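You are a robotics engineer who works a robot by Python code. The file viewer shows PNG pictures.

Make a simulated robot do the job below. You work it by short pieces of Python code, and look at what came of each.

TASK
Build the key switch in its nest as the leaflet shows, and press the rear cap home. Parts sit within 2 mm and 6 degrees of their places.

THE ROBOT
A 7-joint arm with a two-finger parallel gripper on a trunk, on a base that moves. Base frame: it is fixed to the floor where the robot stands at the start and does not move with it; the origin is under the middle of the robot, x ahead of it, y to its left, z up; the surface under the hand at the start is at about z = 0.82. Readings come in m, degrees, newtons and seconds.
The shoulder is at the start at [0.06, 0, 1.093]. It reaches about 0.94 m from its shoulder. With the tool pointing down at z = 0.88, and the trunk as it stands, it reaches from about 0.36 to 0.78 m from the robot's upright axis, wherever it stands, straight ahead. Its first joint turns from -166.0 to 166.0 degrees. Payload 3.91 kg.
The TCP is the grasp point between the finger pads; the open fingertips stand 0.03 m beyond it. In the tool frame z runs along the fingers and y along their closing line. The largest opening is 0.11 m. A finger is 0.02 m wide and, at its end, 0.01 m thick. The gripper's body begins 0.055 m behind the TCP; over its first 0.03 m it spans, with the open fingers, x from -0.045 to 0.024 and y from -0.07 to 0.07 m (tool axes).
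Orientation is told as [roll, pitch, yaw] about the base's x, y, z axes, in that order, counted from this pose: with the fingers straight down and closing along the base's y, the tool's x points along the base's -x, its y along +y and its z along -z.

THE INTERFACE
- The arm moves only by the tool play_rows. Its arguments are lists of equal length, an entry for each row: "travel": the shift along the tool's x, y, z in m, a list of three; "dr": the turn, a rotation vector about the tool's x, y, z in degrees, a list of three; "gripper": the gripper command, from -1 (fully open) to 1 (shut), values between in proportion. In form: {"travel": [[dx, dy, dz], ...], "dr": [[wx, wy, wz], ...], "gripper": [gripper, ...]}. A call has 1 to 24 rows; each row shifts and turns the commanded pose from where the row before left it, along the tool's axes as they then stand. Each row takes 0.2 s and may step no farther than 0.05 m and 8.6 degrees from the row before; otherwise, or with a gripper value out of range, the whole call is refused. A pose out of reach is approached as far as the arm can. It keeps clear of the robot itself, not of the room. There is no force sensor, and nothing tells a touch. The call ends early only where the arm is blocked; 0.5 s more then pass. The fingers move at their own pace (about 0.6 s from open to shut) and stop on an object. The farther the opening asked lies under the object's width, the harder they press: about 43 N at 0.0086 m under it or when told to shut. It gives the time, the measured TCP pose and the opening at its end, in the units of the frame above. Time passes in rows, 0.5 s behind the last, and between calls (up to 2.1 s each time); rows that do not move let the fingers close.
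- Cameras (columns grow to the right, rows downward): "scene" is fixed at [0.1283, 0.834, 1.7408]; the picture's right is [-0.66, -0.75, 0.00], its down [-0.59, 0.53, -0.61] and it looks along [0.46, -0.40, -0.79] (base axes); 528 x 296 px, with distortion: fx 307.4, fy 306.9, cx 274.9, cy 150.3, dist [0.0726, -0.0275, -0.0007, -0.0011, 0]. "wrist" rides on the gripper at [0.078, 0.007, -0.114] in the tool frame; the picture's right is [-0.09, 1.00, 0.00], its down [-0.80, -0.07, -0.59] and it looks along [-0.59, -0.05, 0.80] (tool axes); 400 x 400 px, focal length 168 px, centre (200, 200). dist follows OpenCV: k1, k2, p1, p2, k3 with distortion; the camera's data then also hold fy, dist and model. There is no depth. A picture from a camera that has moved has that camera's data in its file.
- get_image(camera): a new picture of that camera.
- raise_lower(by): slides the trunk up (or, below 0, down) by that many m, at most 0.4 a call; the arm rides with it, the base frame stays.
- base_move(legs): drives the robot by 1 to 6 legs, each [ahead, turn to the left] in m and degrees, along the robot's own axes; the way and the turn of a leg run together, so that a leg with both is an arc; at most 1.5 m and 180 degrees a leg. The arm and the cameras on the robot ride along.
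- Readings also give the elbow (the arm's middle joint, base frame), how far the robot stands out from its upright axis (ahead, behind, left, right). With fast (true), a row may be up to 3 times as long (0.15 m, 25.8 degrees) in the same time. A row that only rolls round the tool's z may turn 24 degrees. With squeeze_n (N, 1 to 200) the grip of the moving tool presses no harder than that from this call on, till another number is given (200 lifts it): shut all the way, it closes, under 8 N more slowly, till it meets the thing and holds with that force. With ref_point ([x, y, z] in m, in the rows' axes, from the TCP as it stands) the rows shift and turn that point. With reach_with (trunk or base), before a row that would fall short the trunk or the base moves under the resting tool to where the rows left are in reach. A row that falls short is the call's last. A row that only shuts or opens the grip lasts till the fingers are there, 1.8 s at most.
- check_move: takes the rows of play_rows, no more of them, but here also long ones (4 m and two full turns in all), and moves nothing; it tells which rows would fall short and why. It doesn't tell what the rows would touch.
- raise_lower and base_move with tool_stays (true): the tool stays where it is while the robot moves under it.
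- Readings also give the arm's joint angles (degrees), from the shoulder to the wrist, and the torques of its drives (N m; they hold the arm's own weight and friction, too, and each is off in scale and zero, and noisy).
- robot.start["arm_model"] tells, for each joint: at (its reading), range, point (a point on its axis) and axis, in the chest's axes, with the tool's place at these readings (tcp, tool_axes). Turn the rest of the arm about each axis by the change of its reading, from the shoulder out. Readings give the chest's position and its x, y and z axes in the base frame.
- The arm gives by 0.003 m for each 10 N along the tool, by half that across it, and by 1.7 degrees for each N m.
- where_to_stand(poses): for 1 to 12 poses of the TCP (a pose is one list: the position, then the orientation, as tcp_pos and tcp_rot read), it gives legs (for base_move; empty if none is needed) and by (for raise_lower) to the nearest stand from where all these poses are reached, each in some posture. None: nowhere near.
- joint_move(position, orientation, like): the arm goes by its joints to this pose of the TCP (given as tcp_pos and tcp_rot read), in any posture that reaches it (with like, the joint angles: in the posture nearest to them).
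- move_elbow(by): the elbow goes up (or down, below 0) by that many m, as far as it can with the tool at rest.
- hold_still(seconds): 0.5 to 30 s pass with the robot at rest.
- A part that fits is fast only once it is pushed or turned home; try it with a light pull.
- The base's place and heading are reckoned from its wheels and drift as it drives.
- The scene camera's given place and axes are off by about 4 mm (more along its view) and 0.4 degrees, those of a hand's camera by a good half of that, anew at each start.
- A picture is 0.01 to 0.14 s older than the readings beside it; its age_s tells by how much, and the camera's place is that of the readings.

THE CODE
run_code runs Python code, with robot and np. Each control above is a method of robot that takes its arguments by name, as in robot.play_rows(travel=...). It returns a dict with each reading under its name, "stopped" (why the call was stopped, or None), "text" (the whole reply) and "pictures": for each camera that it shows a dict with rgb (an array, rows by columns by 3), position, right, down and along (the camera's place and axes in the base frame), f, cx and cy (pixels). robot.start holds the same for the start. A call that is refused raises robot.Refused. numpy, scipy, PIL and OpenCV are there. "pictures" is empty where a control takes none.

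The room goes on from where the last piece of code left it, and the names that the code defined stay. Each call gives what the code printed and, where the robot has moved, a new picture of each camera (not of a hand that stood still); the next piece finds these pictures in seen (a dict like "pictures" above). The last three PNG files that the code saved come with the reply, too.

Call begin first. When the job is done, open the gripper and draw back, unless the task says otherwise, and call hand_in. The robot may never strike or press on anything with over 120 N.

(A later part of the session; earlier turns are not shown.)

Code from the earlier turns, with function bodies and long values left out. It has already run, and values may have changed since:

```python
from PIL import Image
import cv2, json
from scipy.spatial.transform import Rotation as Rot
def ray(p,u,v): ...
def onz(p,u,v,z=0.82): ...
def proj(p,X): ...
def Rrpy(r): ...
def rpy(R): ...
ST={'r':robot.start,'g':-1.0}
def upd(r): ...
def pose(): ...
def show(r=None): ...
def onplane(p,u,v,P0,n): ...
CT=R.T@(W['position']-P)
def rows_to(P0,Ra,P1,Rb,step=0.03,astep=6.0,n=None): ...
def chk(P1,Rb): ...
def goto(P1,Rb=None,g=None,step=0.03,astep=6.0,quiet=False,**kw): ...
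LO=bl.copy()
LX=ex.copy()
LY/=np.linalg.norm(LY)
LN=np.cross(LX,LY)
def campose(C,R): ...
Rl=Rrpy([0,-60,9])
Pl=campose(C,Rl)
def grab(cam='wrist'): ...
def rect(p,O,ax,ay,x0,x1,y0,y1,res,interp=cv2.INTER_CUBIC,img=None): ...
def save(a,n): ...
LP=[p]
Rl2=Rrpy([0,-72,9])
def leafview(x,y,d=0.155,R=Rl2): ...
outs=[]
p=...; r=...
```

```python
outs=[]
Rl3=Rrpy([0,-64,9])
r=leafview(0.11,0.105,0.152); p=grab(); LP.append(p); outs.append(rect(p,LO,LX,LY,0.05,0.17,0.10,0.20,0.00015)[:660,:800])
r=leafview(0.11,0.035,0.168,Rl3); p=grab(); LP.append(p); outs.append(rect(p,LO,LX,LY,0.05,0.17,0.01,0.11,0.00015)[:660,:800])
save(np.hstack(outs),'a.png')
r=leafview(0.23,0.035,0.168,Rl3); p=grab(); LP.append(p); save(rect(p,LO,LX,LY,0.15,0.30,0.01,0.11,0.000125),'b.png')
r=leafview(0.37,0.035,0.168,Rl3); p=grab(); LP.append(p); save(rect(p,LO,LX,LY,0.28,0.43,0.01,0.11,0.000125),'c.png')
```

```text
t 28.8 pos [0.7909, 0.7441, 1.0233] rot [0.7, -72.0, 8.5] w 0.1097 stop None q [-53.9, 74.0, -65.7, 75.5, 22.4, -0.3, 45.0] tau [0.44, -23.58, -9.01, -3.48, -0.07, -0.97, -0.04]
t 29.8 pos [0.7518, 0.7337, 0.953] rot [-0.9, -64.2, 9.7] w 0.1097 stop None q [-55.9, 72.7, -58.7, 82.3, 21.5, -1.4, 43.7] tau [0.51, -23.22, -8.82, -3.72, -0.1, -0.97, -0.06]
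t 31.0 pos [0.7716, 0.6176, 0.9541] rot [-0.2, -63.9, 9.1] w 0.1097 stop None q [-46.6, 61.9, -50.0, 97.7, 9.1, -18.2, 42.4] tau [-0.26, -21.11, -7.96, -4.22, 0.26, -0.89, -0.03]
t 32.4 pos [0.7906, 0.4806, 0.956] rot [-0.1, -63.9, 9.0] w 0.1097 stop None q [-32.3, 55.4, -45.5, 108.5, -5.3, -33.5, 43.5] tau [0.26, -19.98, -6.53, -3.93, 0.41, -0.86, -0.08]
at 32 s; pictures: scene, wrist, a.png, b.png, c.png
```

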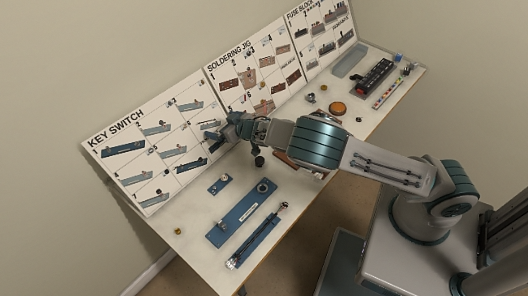

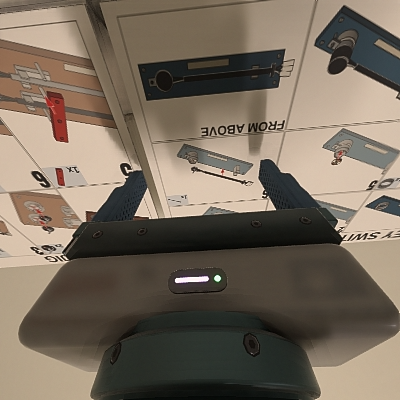

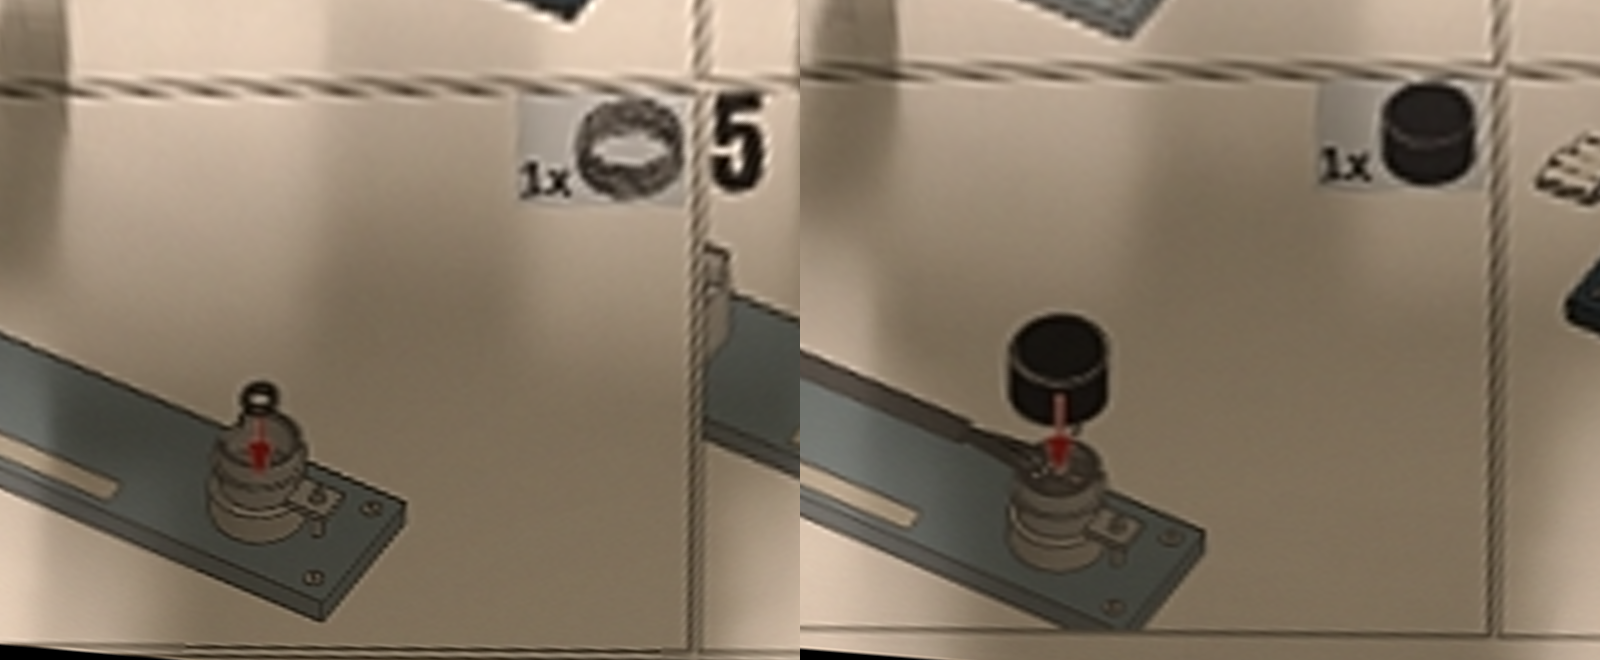

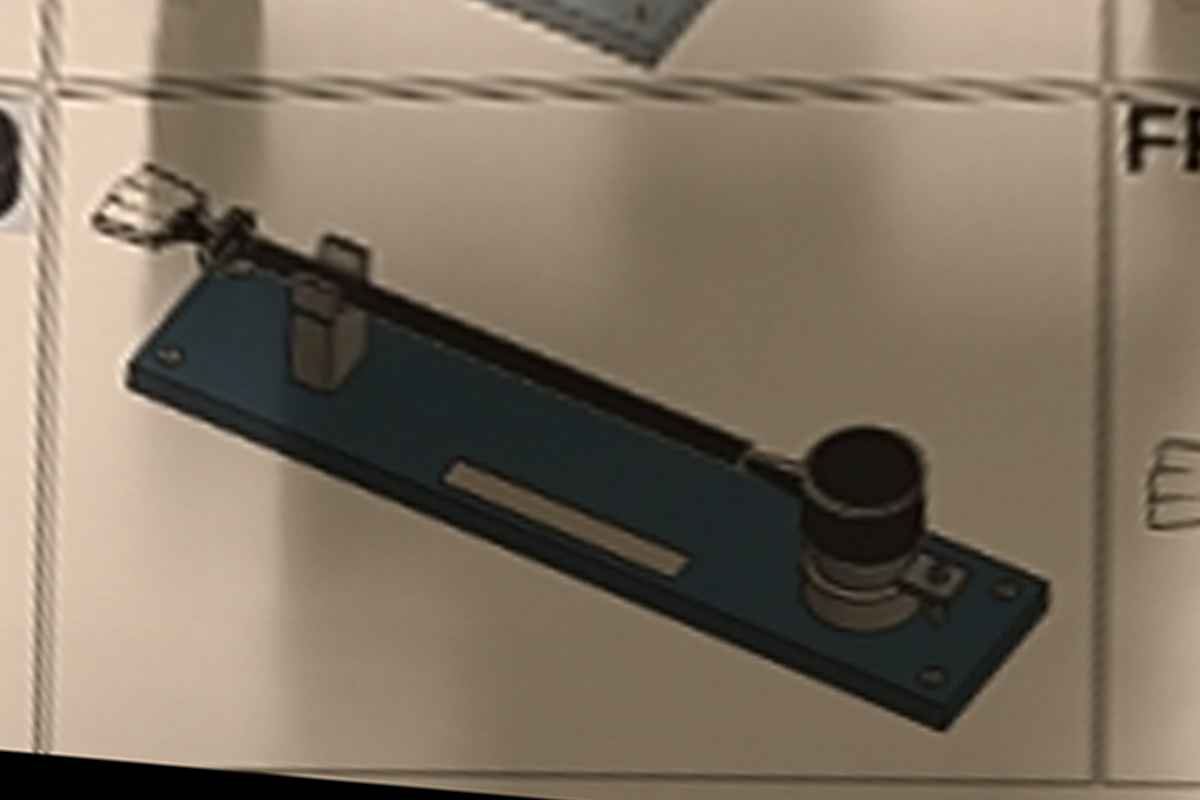

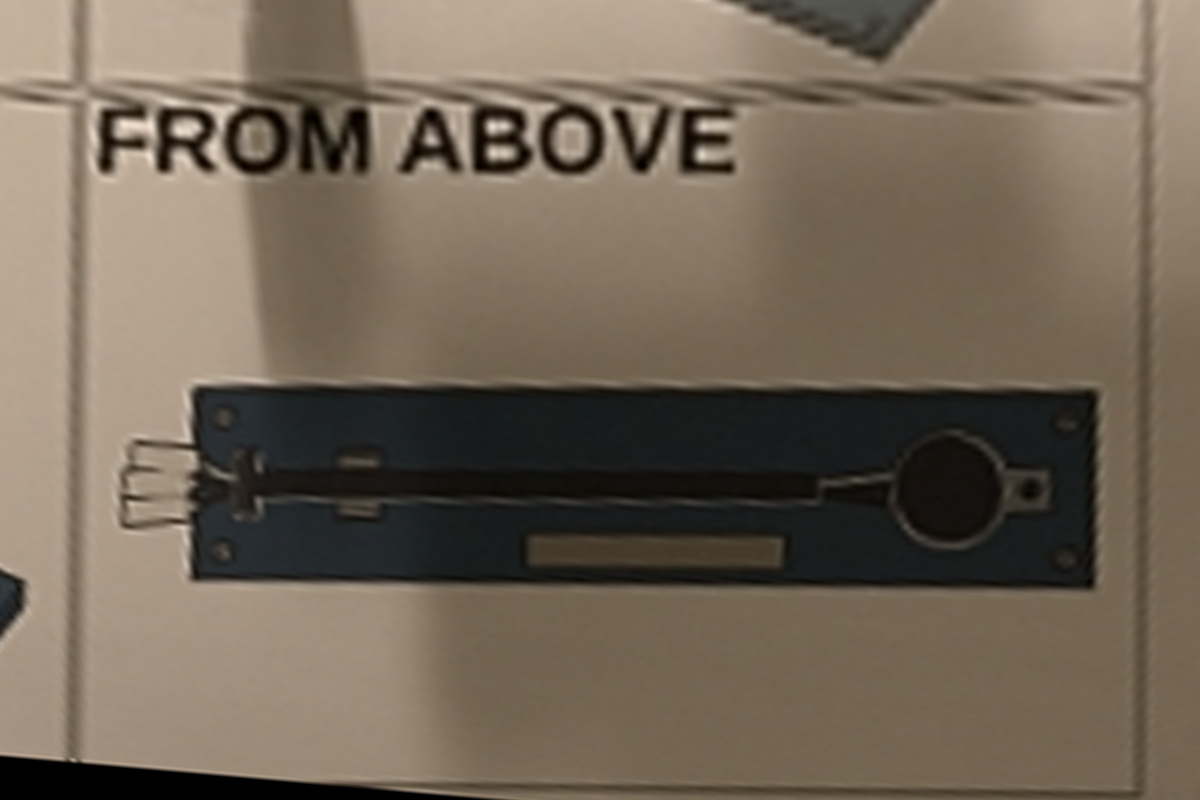

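```python
goto([0.70,0.50,1.02],Rrpy([0,-45,9]))
Rd=Rrpy([0,0,9])
goto([0.60,0.60,0.97],Rd); print(ST['r']['elbow'])
EX=np.array([1.,0,0]);EY=np.array([0,1.,0]);EZ=np.array([0,0,1.])
def top(p,cx,cy,z,half=0.04,res=0.0001,halfy=None):
    # picture from above: right = -y, up = +x
    hy=halfy or half
    return rect(p,np.array([cx,cy,z]),-EY,EX,-hy,hy,-half,half,res)
p=grab(); SV=[p]
save(top(p,0.59,0.60,0.82,0.17,0.0004,0.27),'a.png')
```

```text
t 33.7 pos [0.7023, 0.498, 1.0143] rot [0.3, -44.9, 8.9] w 0.1097 stop None q [-30.8, 31.3, -34.1, 115.1, -21.3, -5.2, 43.8] tau [0.68, -15.65, -3.23, -6.56, -0.05, -0.6, 0.01]
t 35.7 pos [0.5987, 0.6011, 0.9751] rot [-0.2, 0.0, 9.2] w 0.1097 stop None q [-8.7, 37.0, 6.6, 93.1, -5.4, 50.3, 31.5] tau [0.64, -19.58, 0.3, -6.67, -0.08, -0.06, 0.01]
[0.3729, 0.4146, 1.375]
at 36 s; pictures: scene, wrist, a.png
```

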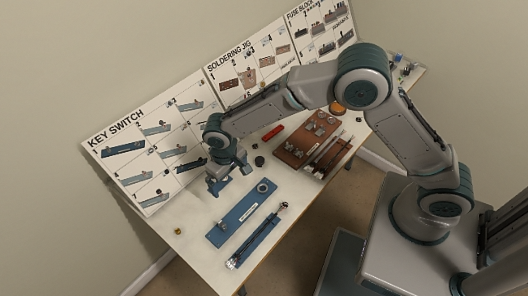

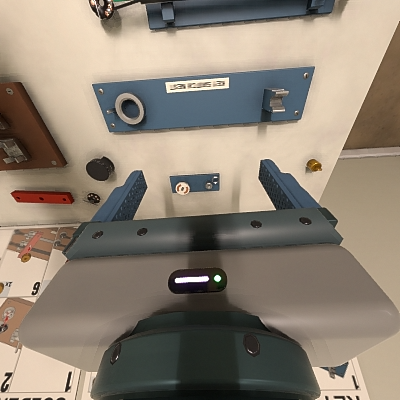

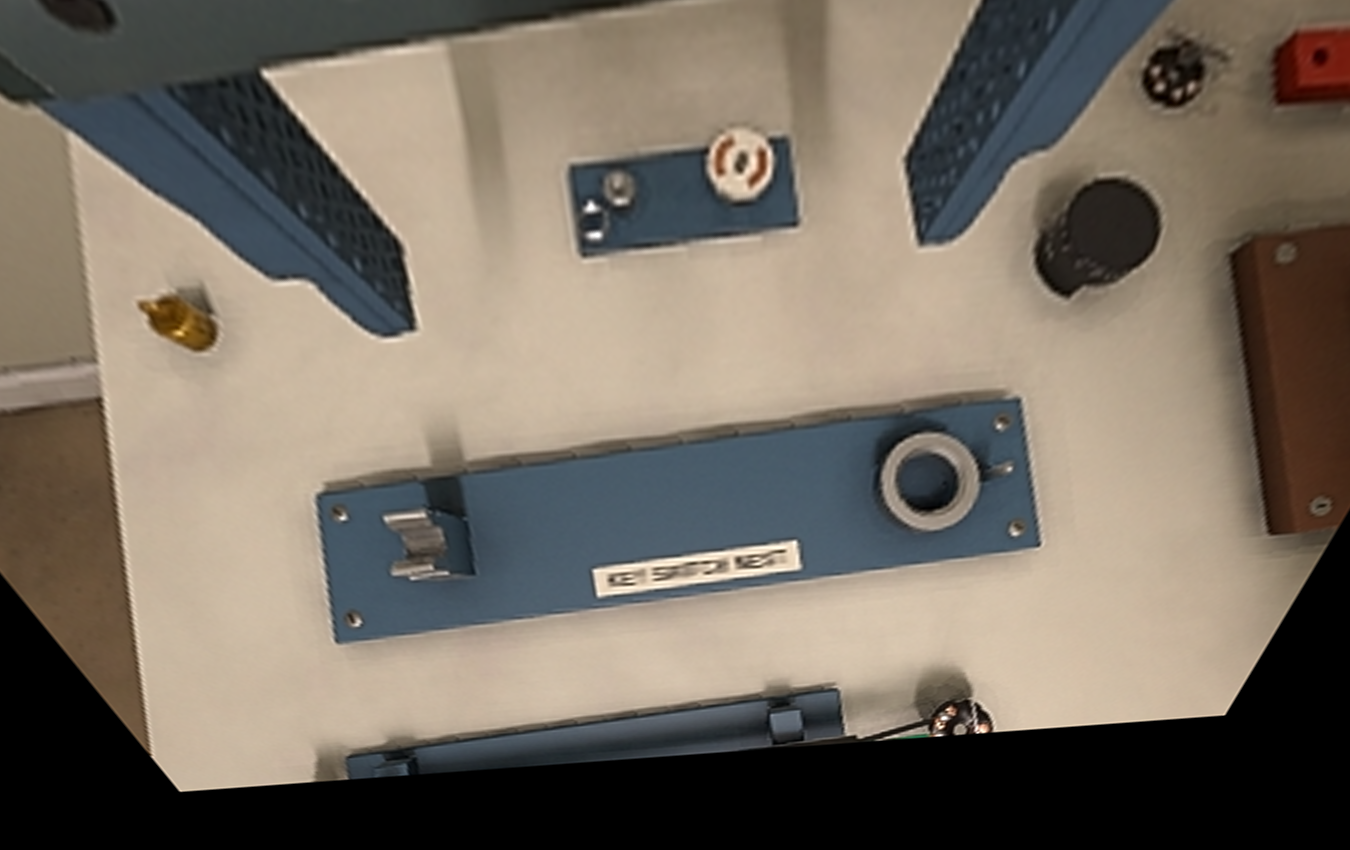

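```python
r=upd(robot.hold_still(seconds=0.5)); show()
CMD={'P':pose()[0],'R':pose()[1]}
def sync():
    CMD['P'],CMD['R']=pose()
def play(tr,dr,gs,**kw):
    for i in range(0,len(tr),24):
        r=upd(robot.play_rows(travel=tr[i:i+24],dr=dr[i:i+24],gripper=gs[i:i+24],**kw))
        for t,d in zip(tr[i:i+24],dr[i:i+24]):
            CMD['P']=CMD['P']+CMD['R']@np.array(t); CMD['R']=CMD['R']@Rot.from_rotvec(np.radians(d)).as_matrix()
        if r['stopped']:
            print('STOP',r['text']); sync(); break
    return r
def goto(P1,Rb=None,g=None,step=0.03,astep=6.0,quiet=False,settle=1,**kw):
    P0,Ra=CMD['P'],CMD['R']
    if Rb is None: Rb=Ra
    if g is not None: ST['g']=g
    tr,dr=rows_to(P0,Ra,np.array(P1,float),Rb,step,astep)
    tr+= [[0,0,0]]*settle; dr+=[[0,0,0]]*settle
    r=play(tr,dr,[ST['g']]*len(tr),**kw)
    if not quiet: show2()
    return r
def show2():
    r=ST['r']; P,R=pose()
    print('t',r['time'],'pos',r['tcp_pos'],'rot',r['tcp_rot'],'w',r['width'],'err mm',((P-CMD['P'])*1000).round(1),'deg',np.degrees(Rot.from_matrix(R@CMD['R'].T).as_rotvec()).round(1),'q',r['joint angles'],'tau',r['joint torques'])
def lookpose(X,R,dist,phi):
    # target at angle phi from tool z toward the fingers
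    d=R@np.array([-np.sin(np.radians(phi)),0,np.cos(np.radians(phi))])
    return np.array(X)-d*dist-R@CT
def zoom(p,X,half=0.03,n=700,up=None):
    X=np.array(X,float); d=X-p['position']; d/=np.linalg.norm(d)
    if up is None: up=EZ if d[2]>-0.95 else EX
    ax=np.cross(d,up); ax/=np.linalg.norm(ax); ay=np.cross(ax,d)
    return rect(p,X,ax,ay,-half,half,-half,half,2*half/n)[:n,:n]
def grab(cam='wrist'):
    r=robot.get_image(camera=cam); p=r['pictures'][cam]; p['tcp']=pose(); p['w']=ST['r']['width']; return p
tray=np.array([0.68,0.595,0.83])
Rv=Rrpy([0,-25,9]); Pv=lookpose(tray,Rv,0.15,0); print(Pv)
goto(Pv,Rv); p=grab(); SV.append(p)
save(zoom(p,tray,0.06,1100),'a.png')
```

```text
t 36.2 pos [0.599, 0.6011, 0.9748] rot [-0.2, -0.1, 9.2] w 0.1097 stop None q [-8.7, 37.0, 6.5, 93.1, -5.4, 50.2, 31.5] tau [0.47, -20.19, 0.49, -6.41, -0.03, -0.15, 0.0]
[0.73396675 0.59765293 0.89499109]
t 37.8 pos [0.7317, 0.5966, 0.8944] rot [0.3, -24.9, 8.6] w 0.1097 err mm [-2.3 -1.1 -0.6] deg [ 0.3  0.1 -0.3] q [-13.0, 49.9, -6.1, 87.4, -14.8, 20.7, 37.5] tau [-0.03, -22.8, -1.39, -6.17, -0.15, -0.55, 0.02]
at 38 s; pictures: scene, wrist, a.png
```

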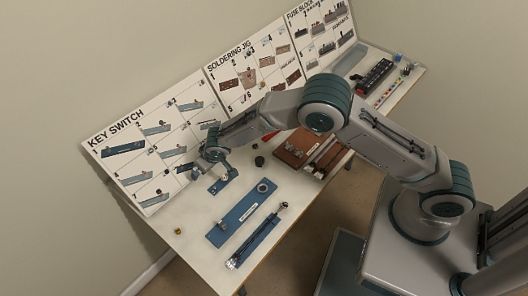

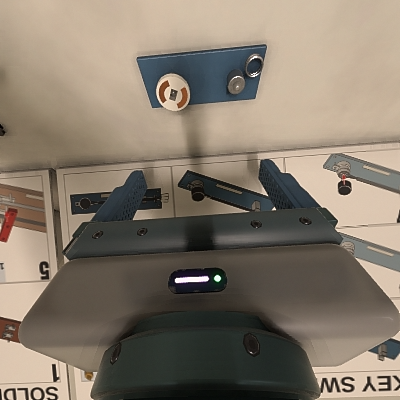

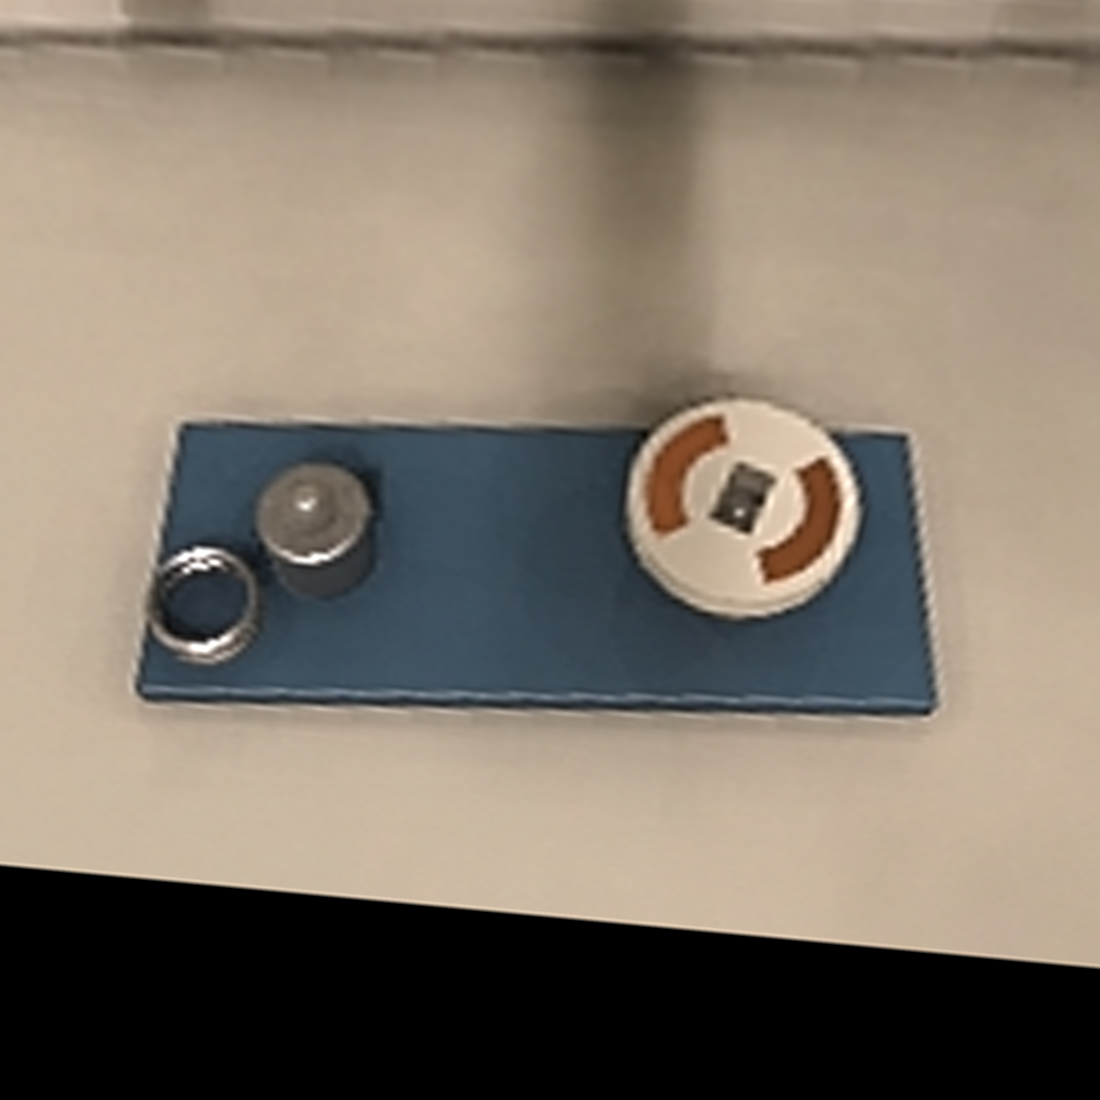

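```python
outs=[]
def via(P1,Rb,zs=0.93,**kw):
    P0=CMD['P'].copy()
    if P0[2]<zs-0.002: goto([P0[0],P0[1],zs],quiet=True,settle=0)
    goto([P1[0],P1[1],max(zs,P1[2])],Rb,quiet=True,settle=0)
    return goto(P1,Rb,**kw)
plug=np.array([0.622,0.785,0.83]); nest=np.array([0.562,0.497,0.835]); cap=np.array([0.655,0.435,0.83])
for X,yaw in [(plug,20),(nest,9),(cap,9)]:
    Rv=Rrpy([0,-25,yaw]); Pv=lookpose(X,Rv,0.155,0); print(Pv)
    via(Pv,Rv,settle=2); p=grab(); SV.append(p)
    outs.append(zoom(p,X,0.04,800))
save(outs[0],'a.png');save(outs[1],'b.png');save(outs[2],'c.png')
```

```text
[0.67248337 0.79717881 0.89952263]
t 41.5 pos [0.6729, 0.7979, 0.898] rot [0.2, -24.9, 19.8] w 0.1097 err mm [ 0.4  0.7 -1.5] deg [ 0.1  0.2 -0.1] q [-26.5, 59.9, -2.4, 64.2, -17.0, 35.0, 41.4] tau [0.32, -24.95, -0.56, -7.78, -0.18, -0.49, -0.03]
[0.61387968 0.49932237 0.90452263]
t 45.8 pos [0.6117, 0.5004, 0.9034] rot [0.1, -24.9, 8.6] w 0.1097 err mm [-2.2  1.1 -1.1] deg [ 0.1  0.1 -0.4] q [-19.4, 34.3, -15.2, 120.9, -18.9, 2.8, 42.0] tau [0.33, -17.0, -1.61, -4.52, -0.08, -0.42, -0.03]
[0.70687968 0.43732237 0.89952263]
t 48.8 pos [0.706, 0.4373, 0.8968] rot [0.1, -24.8, 8.6] w 0.1097 err mm [-0.9 -0.  -2.7] deg [ 0.1  0.2 -0.4] q [3.8, 39.5, -2.0, 108.6, -19.8, 7.9, 28.7] tau [0.65, -19.49, -0.32, -5.84, -0.03, -0.48, -0.04]
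at 49 s; pictures: scene, wrist, a.png, b.png, c.png
```

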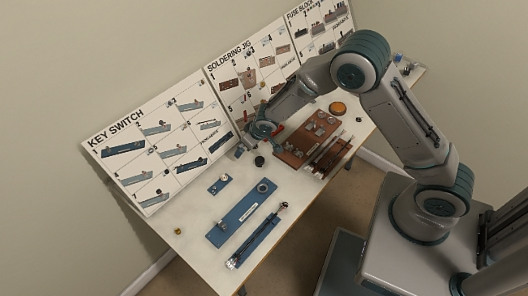

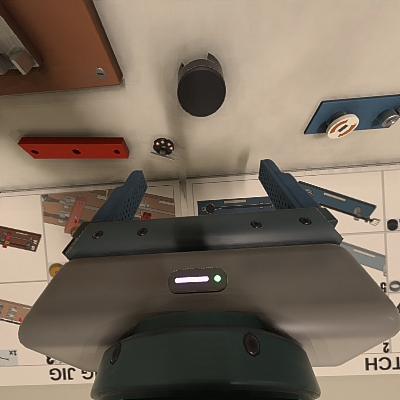

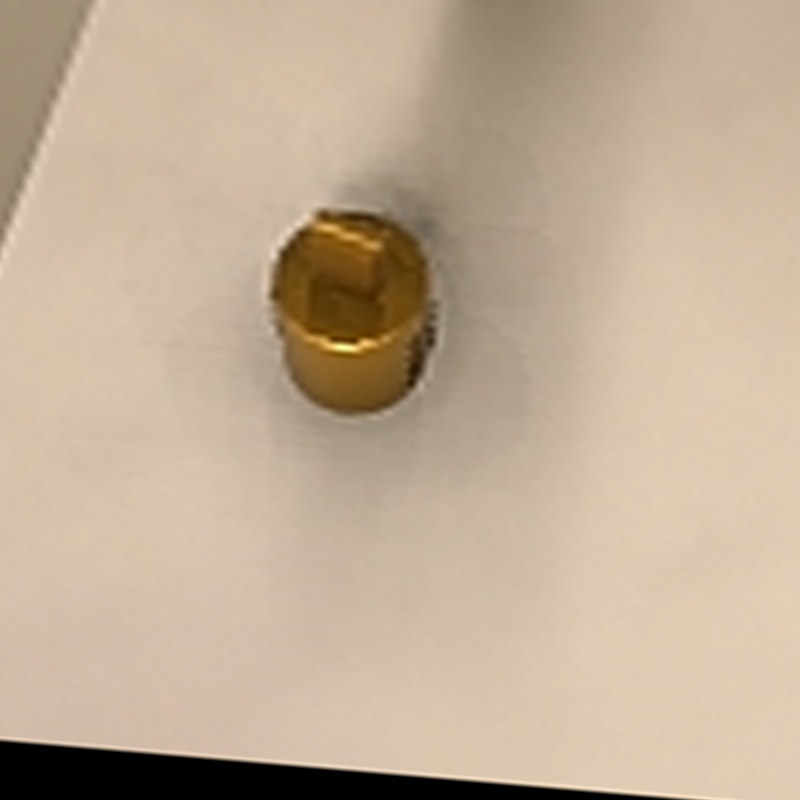

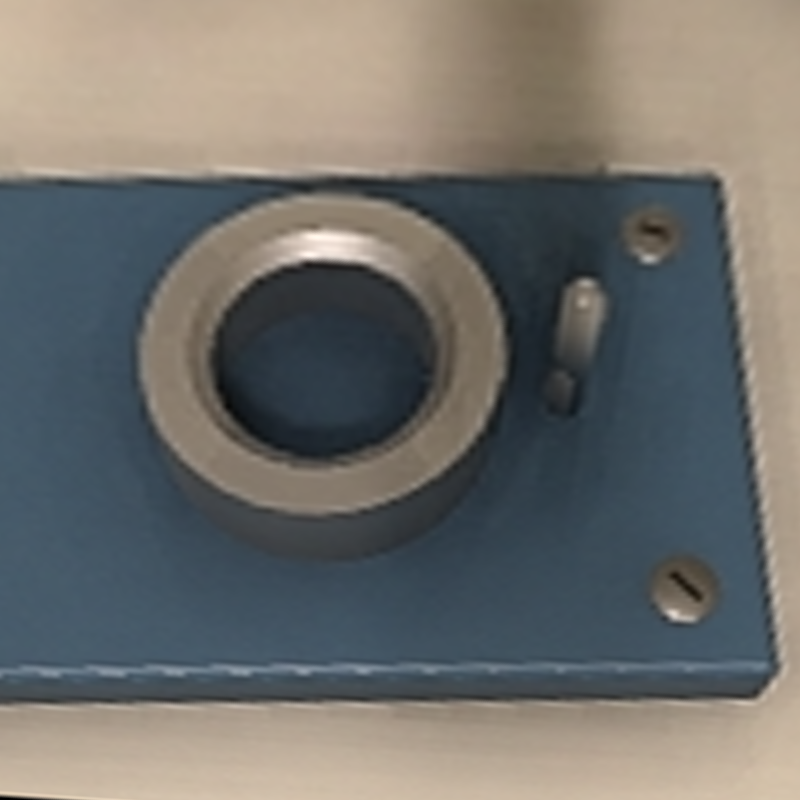

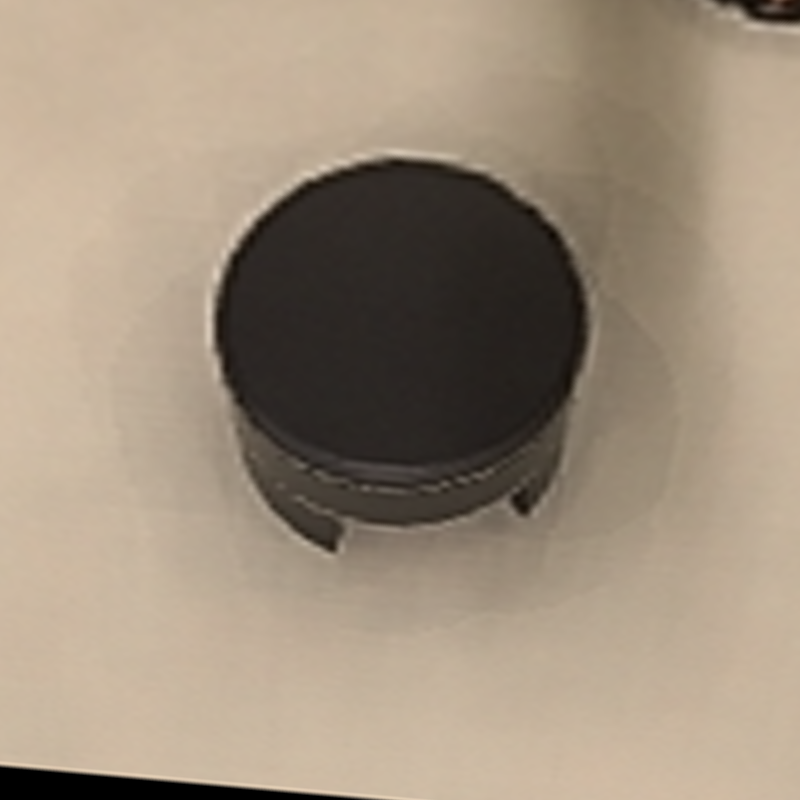

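```python
outs=[]
hous=np.array([0.765,0.05,0.835]); hend=np.array([0.462,0.49,0.84])
Rv=Rrpy([0,-15,-5]); Pv=lookpose(hous,Rv,0.17,5); print(Pv)
via(Pv,Rv,zs=0.95,settle=2); p=grab(); SV.append(p); save(zoom(p,hous,0.045,900),'a.png')
Rv=Rrpy([0,-20,9]); Pv=lookpose(hend,Rv,0.16,0); print(Pv)
via(Pv,Rv,zs=0.95,settle=2); p=grab(); SV.append(p); save(zoom(p,hend,0.045,900),'b.png')
goto([0.50,0.61,0.96],Rrpy([0,0,9]),settle=2); p=grab(); SV.append(p); save(top(p,0.46,0.61,0.84,0.07,0.00025,0.19),'c.png')
```

```text
[0.80918812 0.04028981 0.90453468]
t 53.8 pos [0.8064, 0.0401, 0.9003] rot [0.4, -15.0, -5.4] w 0.1097 err mm [-2.8 -0.2 -4.2] deg [ 0.4 -0.  -0.3] q [54.1, 56.8, 17.8, 70.8, -15.7, 40.1, -6.5] tau [0.46, -24.53, 1.95, -6.78, -0.03, -0.47, 0.01]
[0.51798137 0.49297202 0.90945893]
t 59.8 pos [0.5175, 0.4927, 0.9079] rot [0.2, -20.1, 8.9] w 0.1097 err mm [-0.5 -0.3 -1.6] deg [ 0.2 -0.1 -0. ] q [-27.7, 27.4, -17.7, 133.7, -23.9, 2.3, 51.4] tau [0.39, -14.45, -1.08, -4.15, 0.04, -0.25, -0.01]
t 61.4 pos [0.498, 0.6118, 0.9589] rot [0.0, 0.1, 8.8] w 0.1097 err mm [-2.   1.8 -1.1] deg [-0.   0.1 -0.2] q [-12.6, 30.5, 11.0, 108.7, -8.2, 41.6, 42.8] tau [0.78, -17.49, 1.06, -5.74, 0.05, -0.16, -0.04]
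at 61 s; pictures: scene, wrist, a.png, b.png, c.png
```

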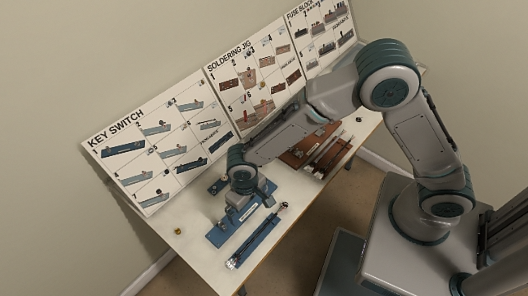

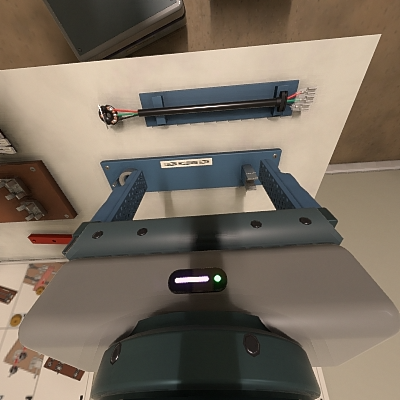

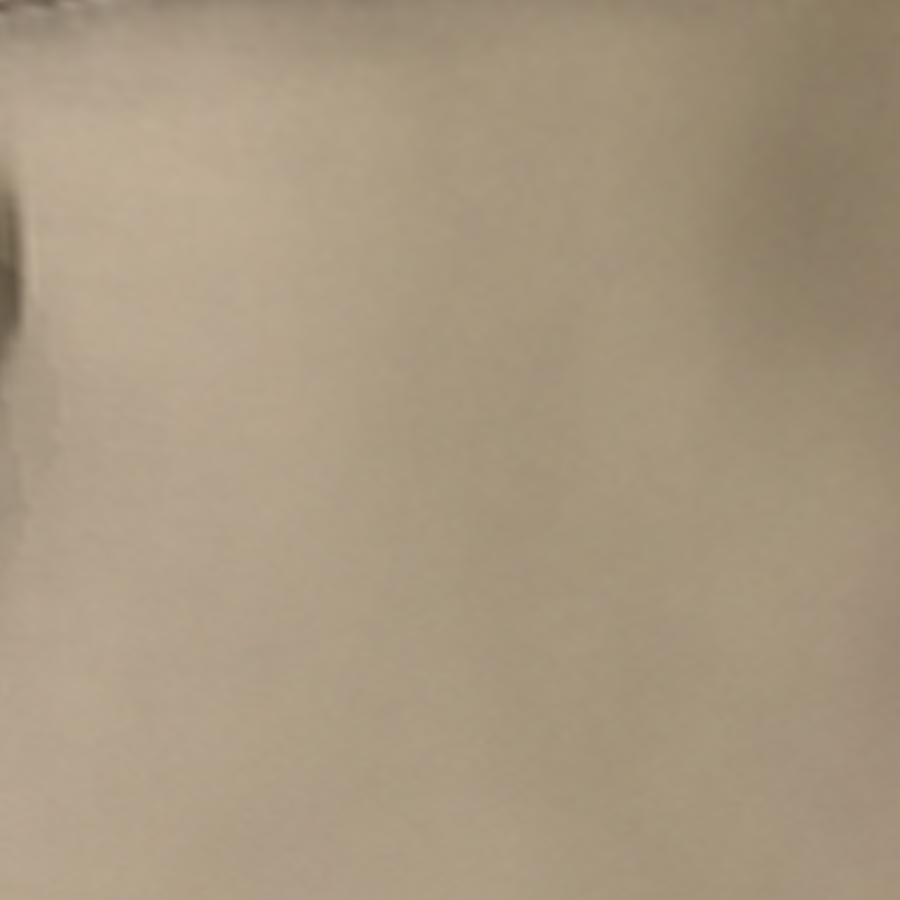

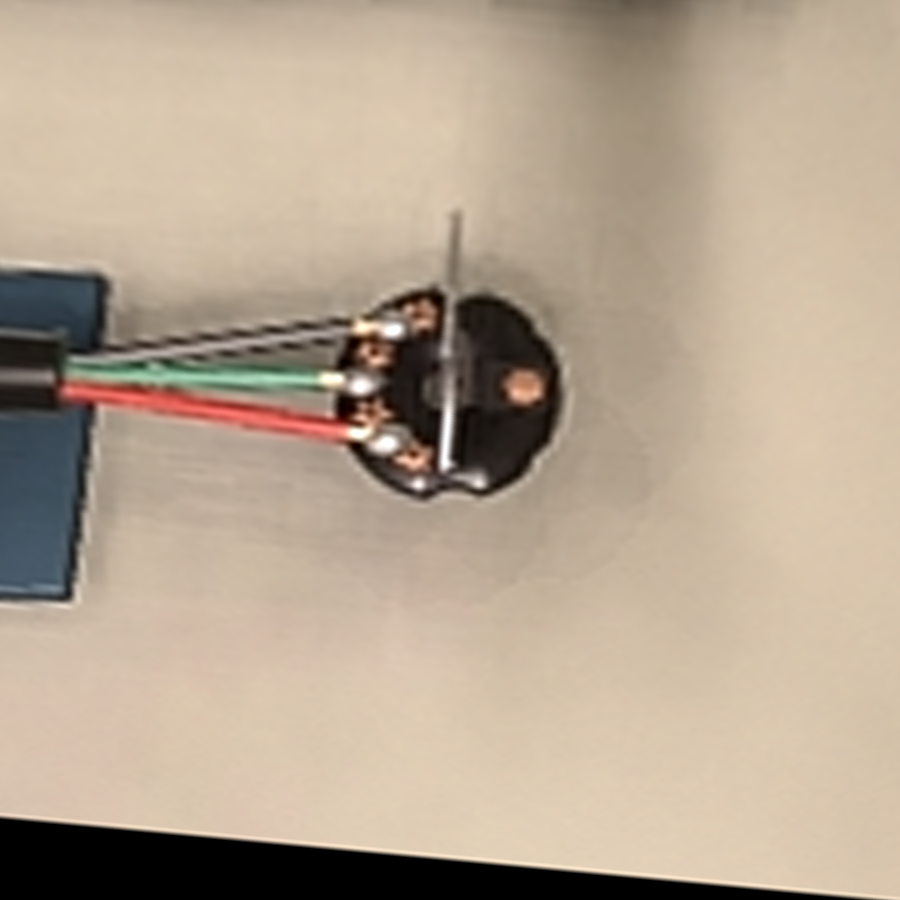

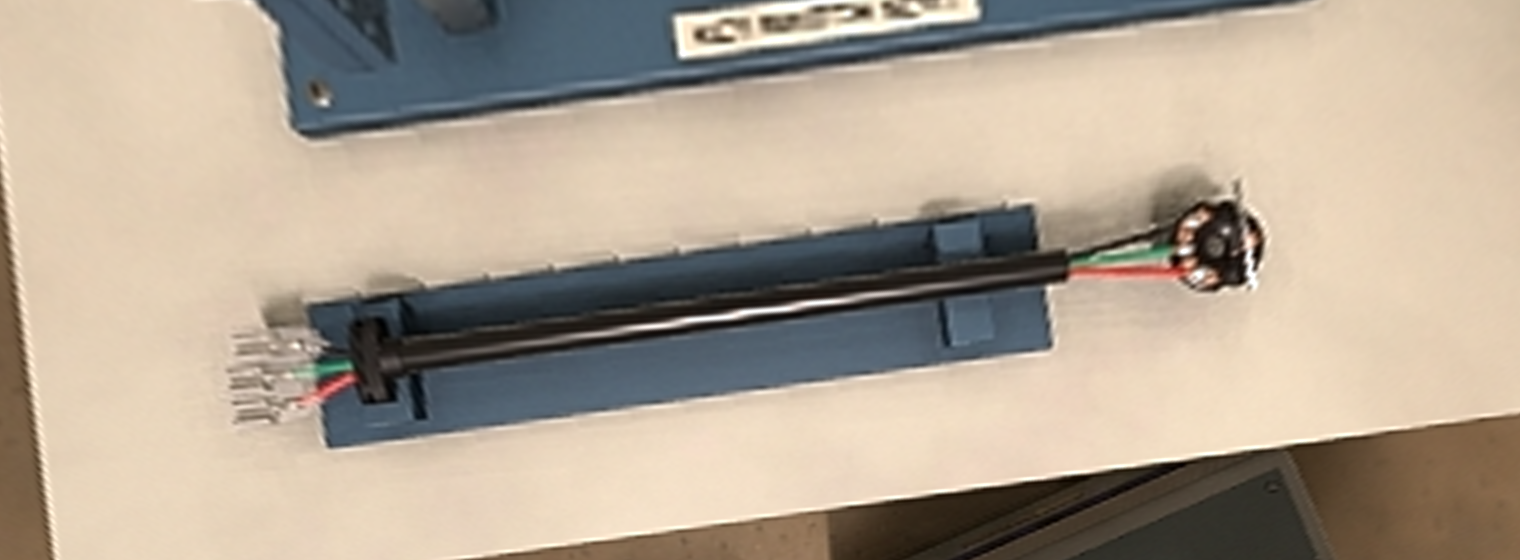

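```python
p=SV[-3]
save(cv2.resize(p['rgb'][:230],None,fx=3.5,fy=3.5,interpolation=cv2.INTER_CUBIC),'a.png')
save(top(p,0.76,0.09,0.835,0.06,0.00015,0.09),'b.png')
```

```text
at 61 s; pictures: a.png, b.png
```

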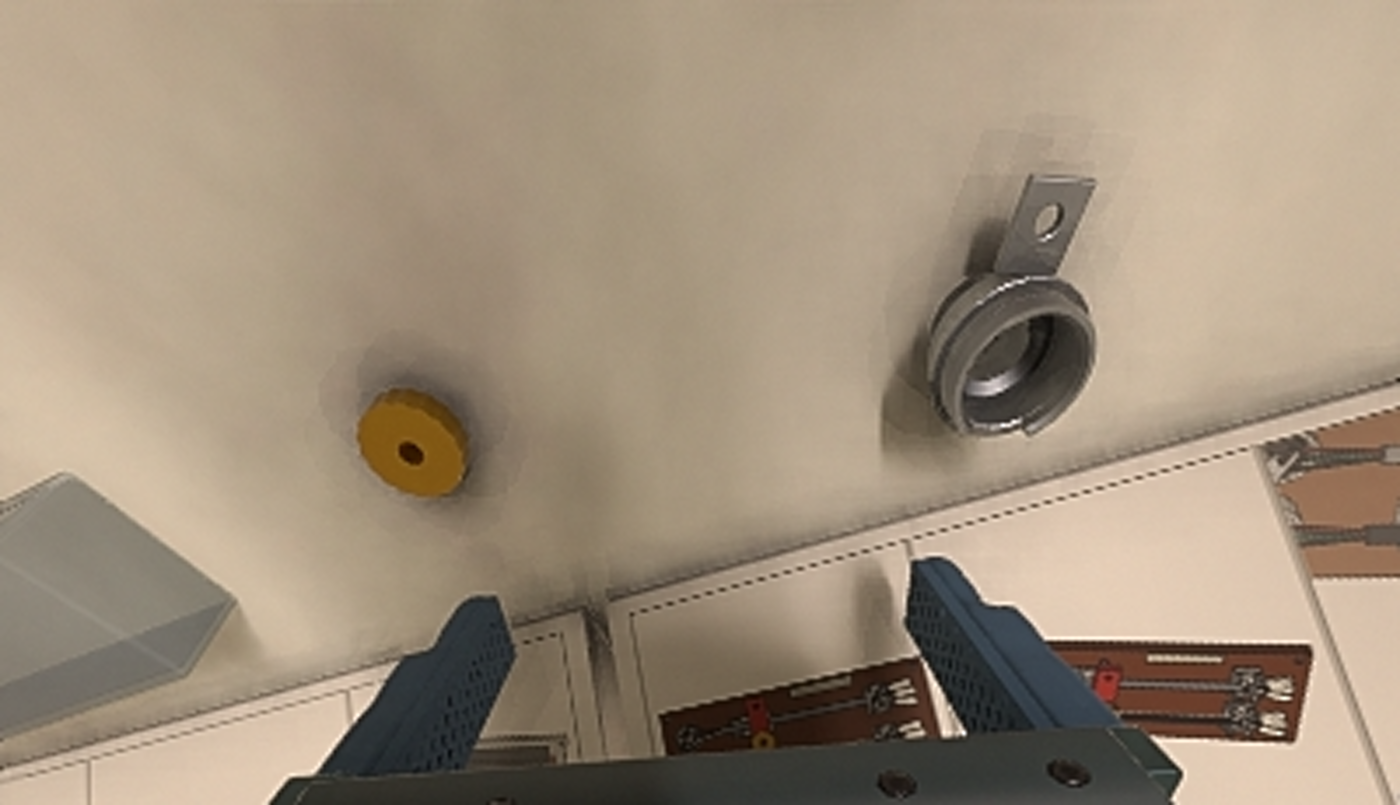

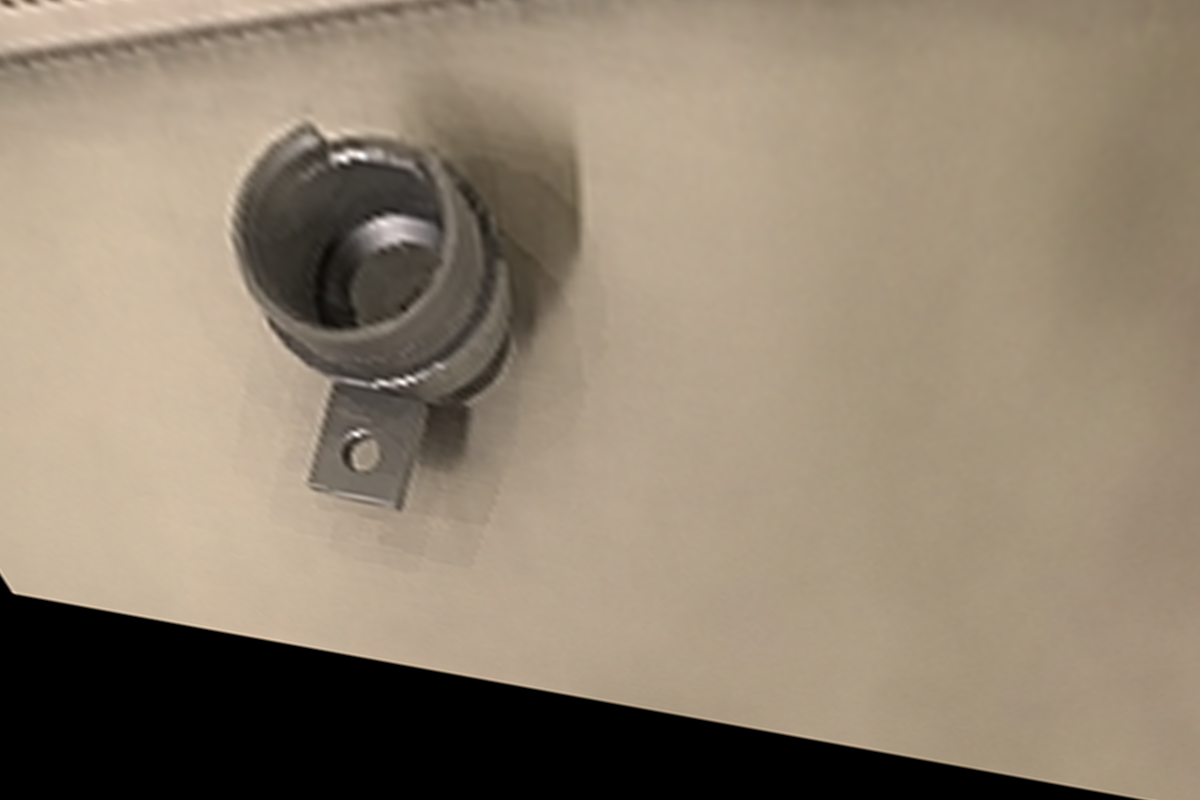

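```python
def tri(obs):
    A=np.zeros((3,3));b=np.zeros(3)
    for p,u,v in obs:
        o,d=ray(p,u,v); M=np.eye(3)-np.outer(d,d); A+=M; b+=M@o
    X=np.linalg.solve(A,b)
    return X,[ (proj(p,X)[0]-[u,v]).round(1).tolist() for p,u,v in obs]
def big(p,box,k=4):
    x0,y0,x1,y1=box
    return cv2.resize(p['rgb'][y0:y1,x0:x1],None,fx=k,fy=k,interpolation=cv2.INTER_CUBIC)
print(len(SV))
save(np.vstack([big(SV[0],(0,0,400,200)),big(SV[3],(0,0,400,200))]),'a.png')
save(big(SV[-1],(0,20,400,220)),'b.png')
```

```text
8
at 61 s; pictures: a.png, b.png
```

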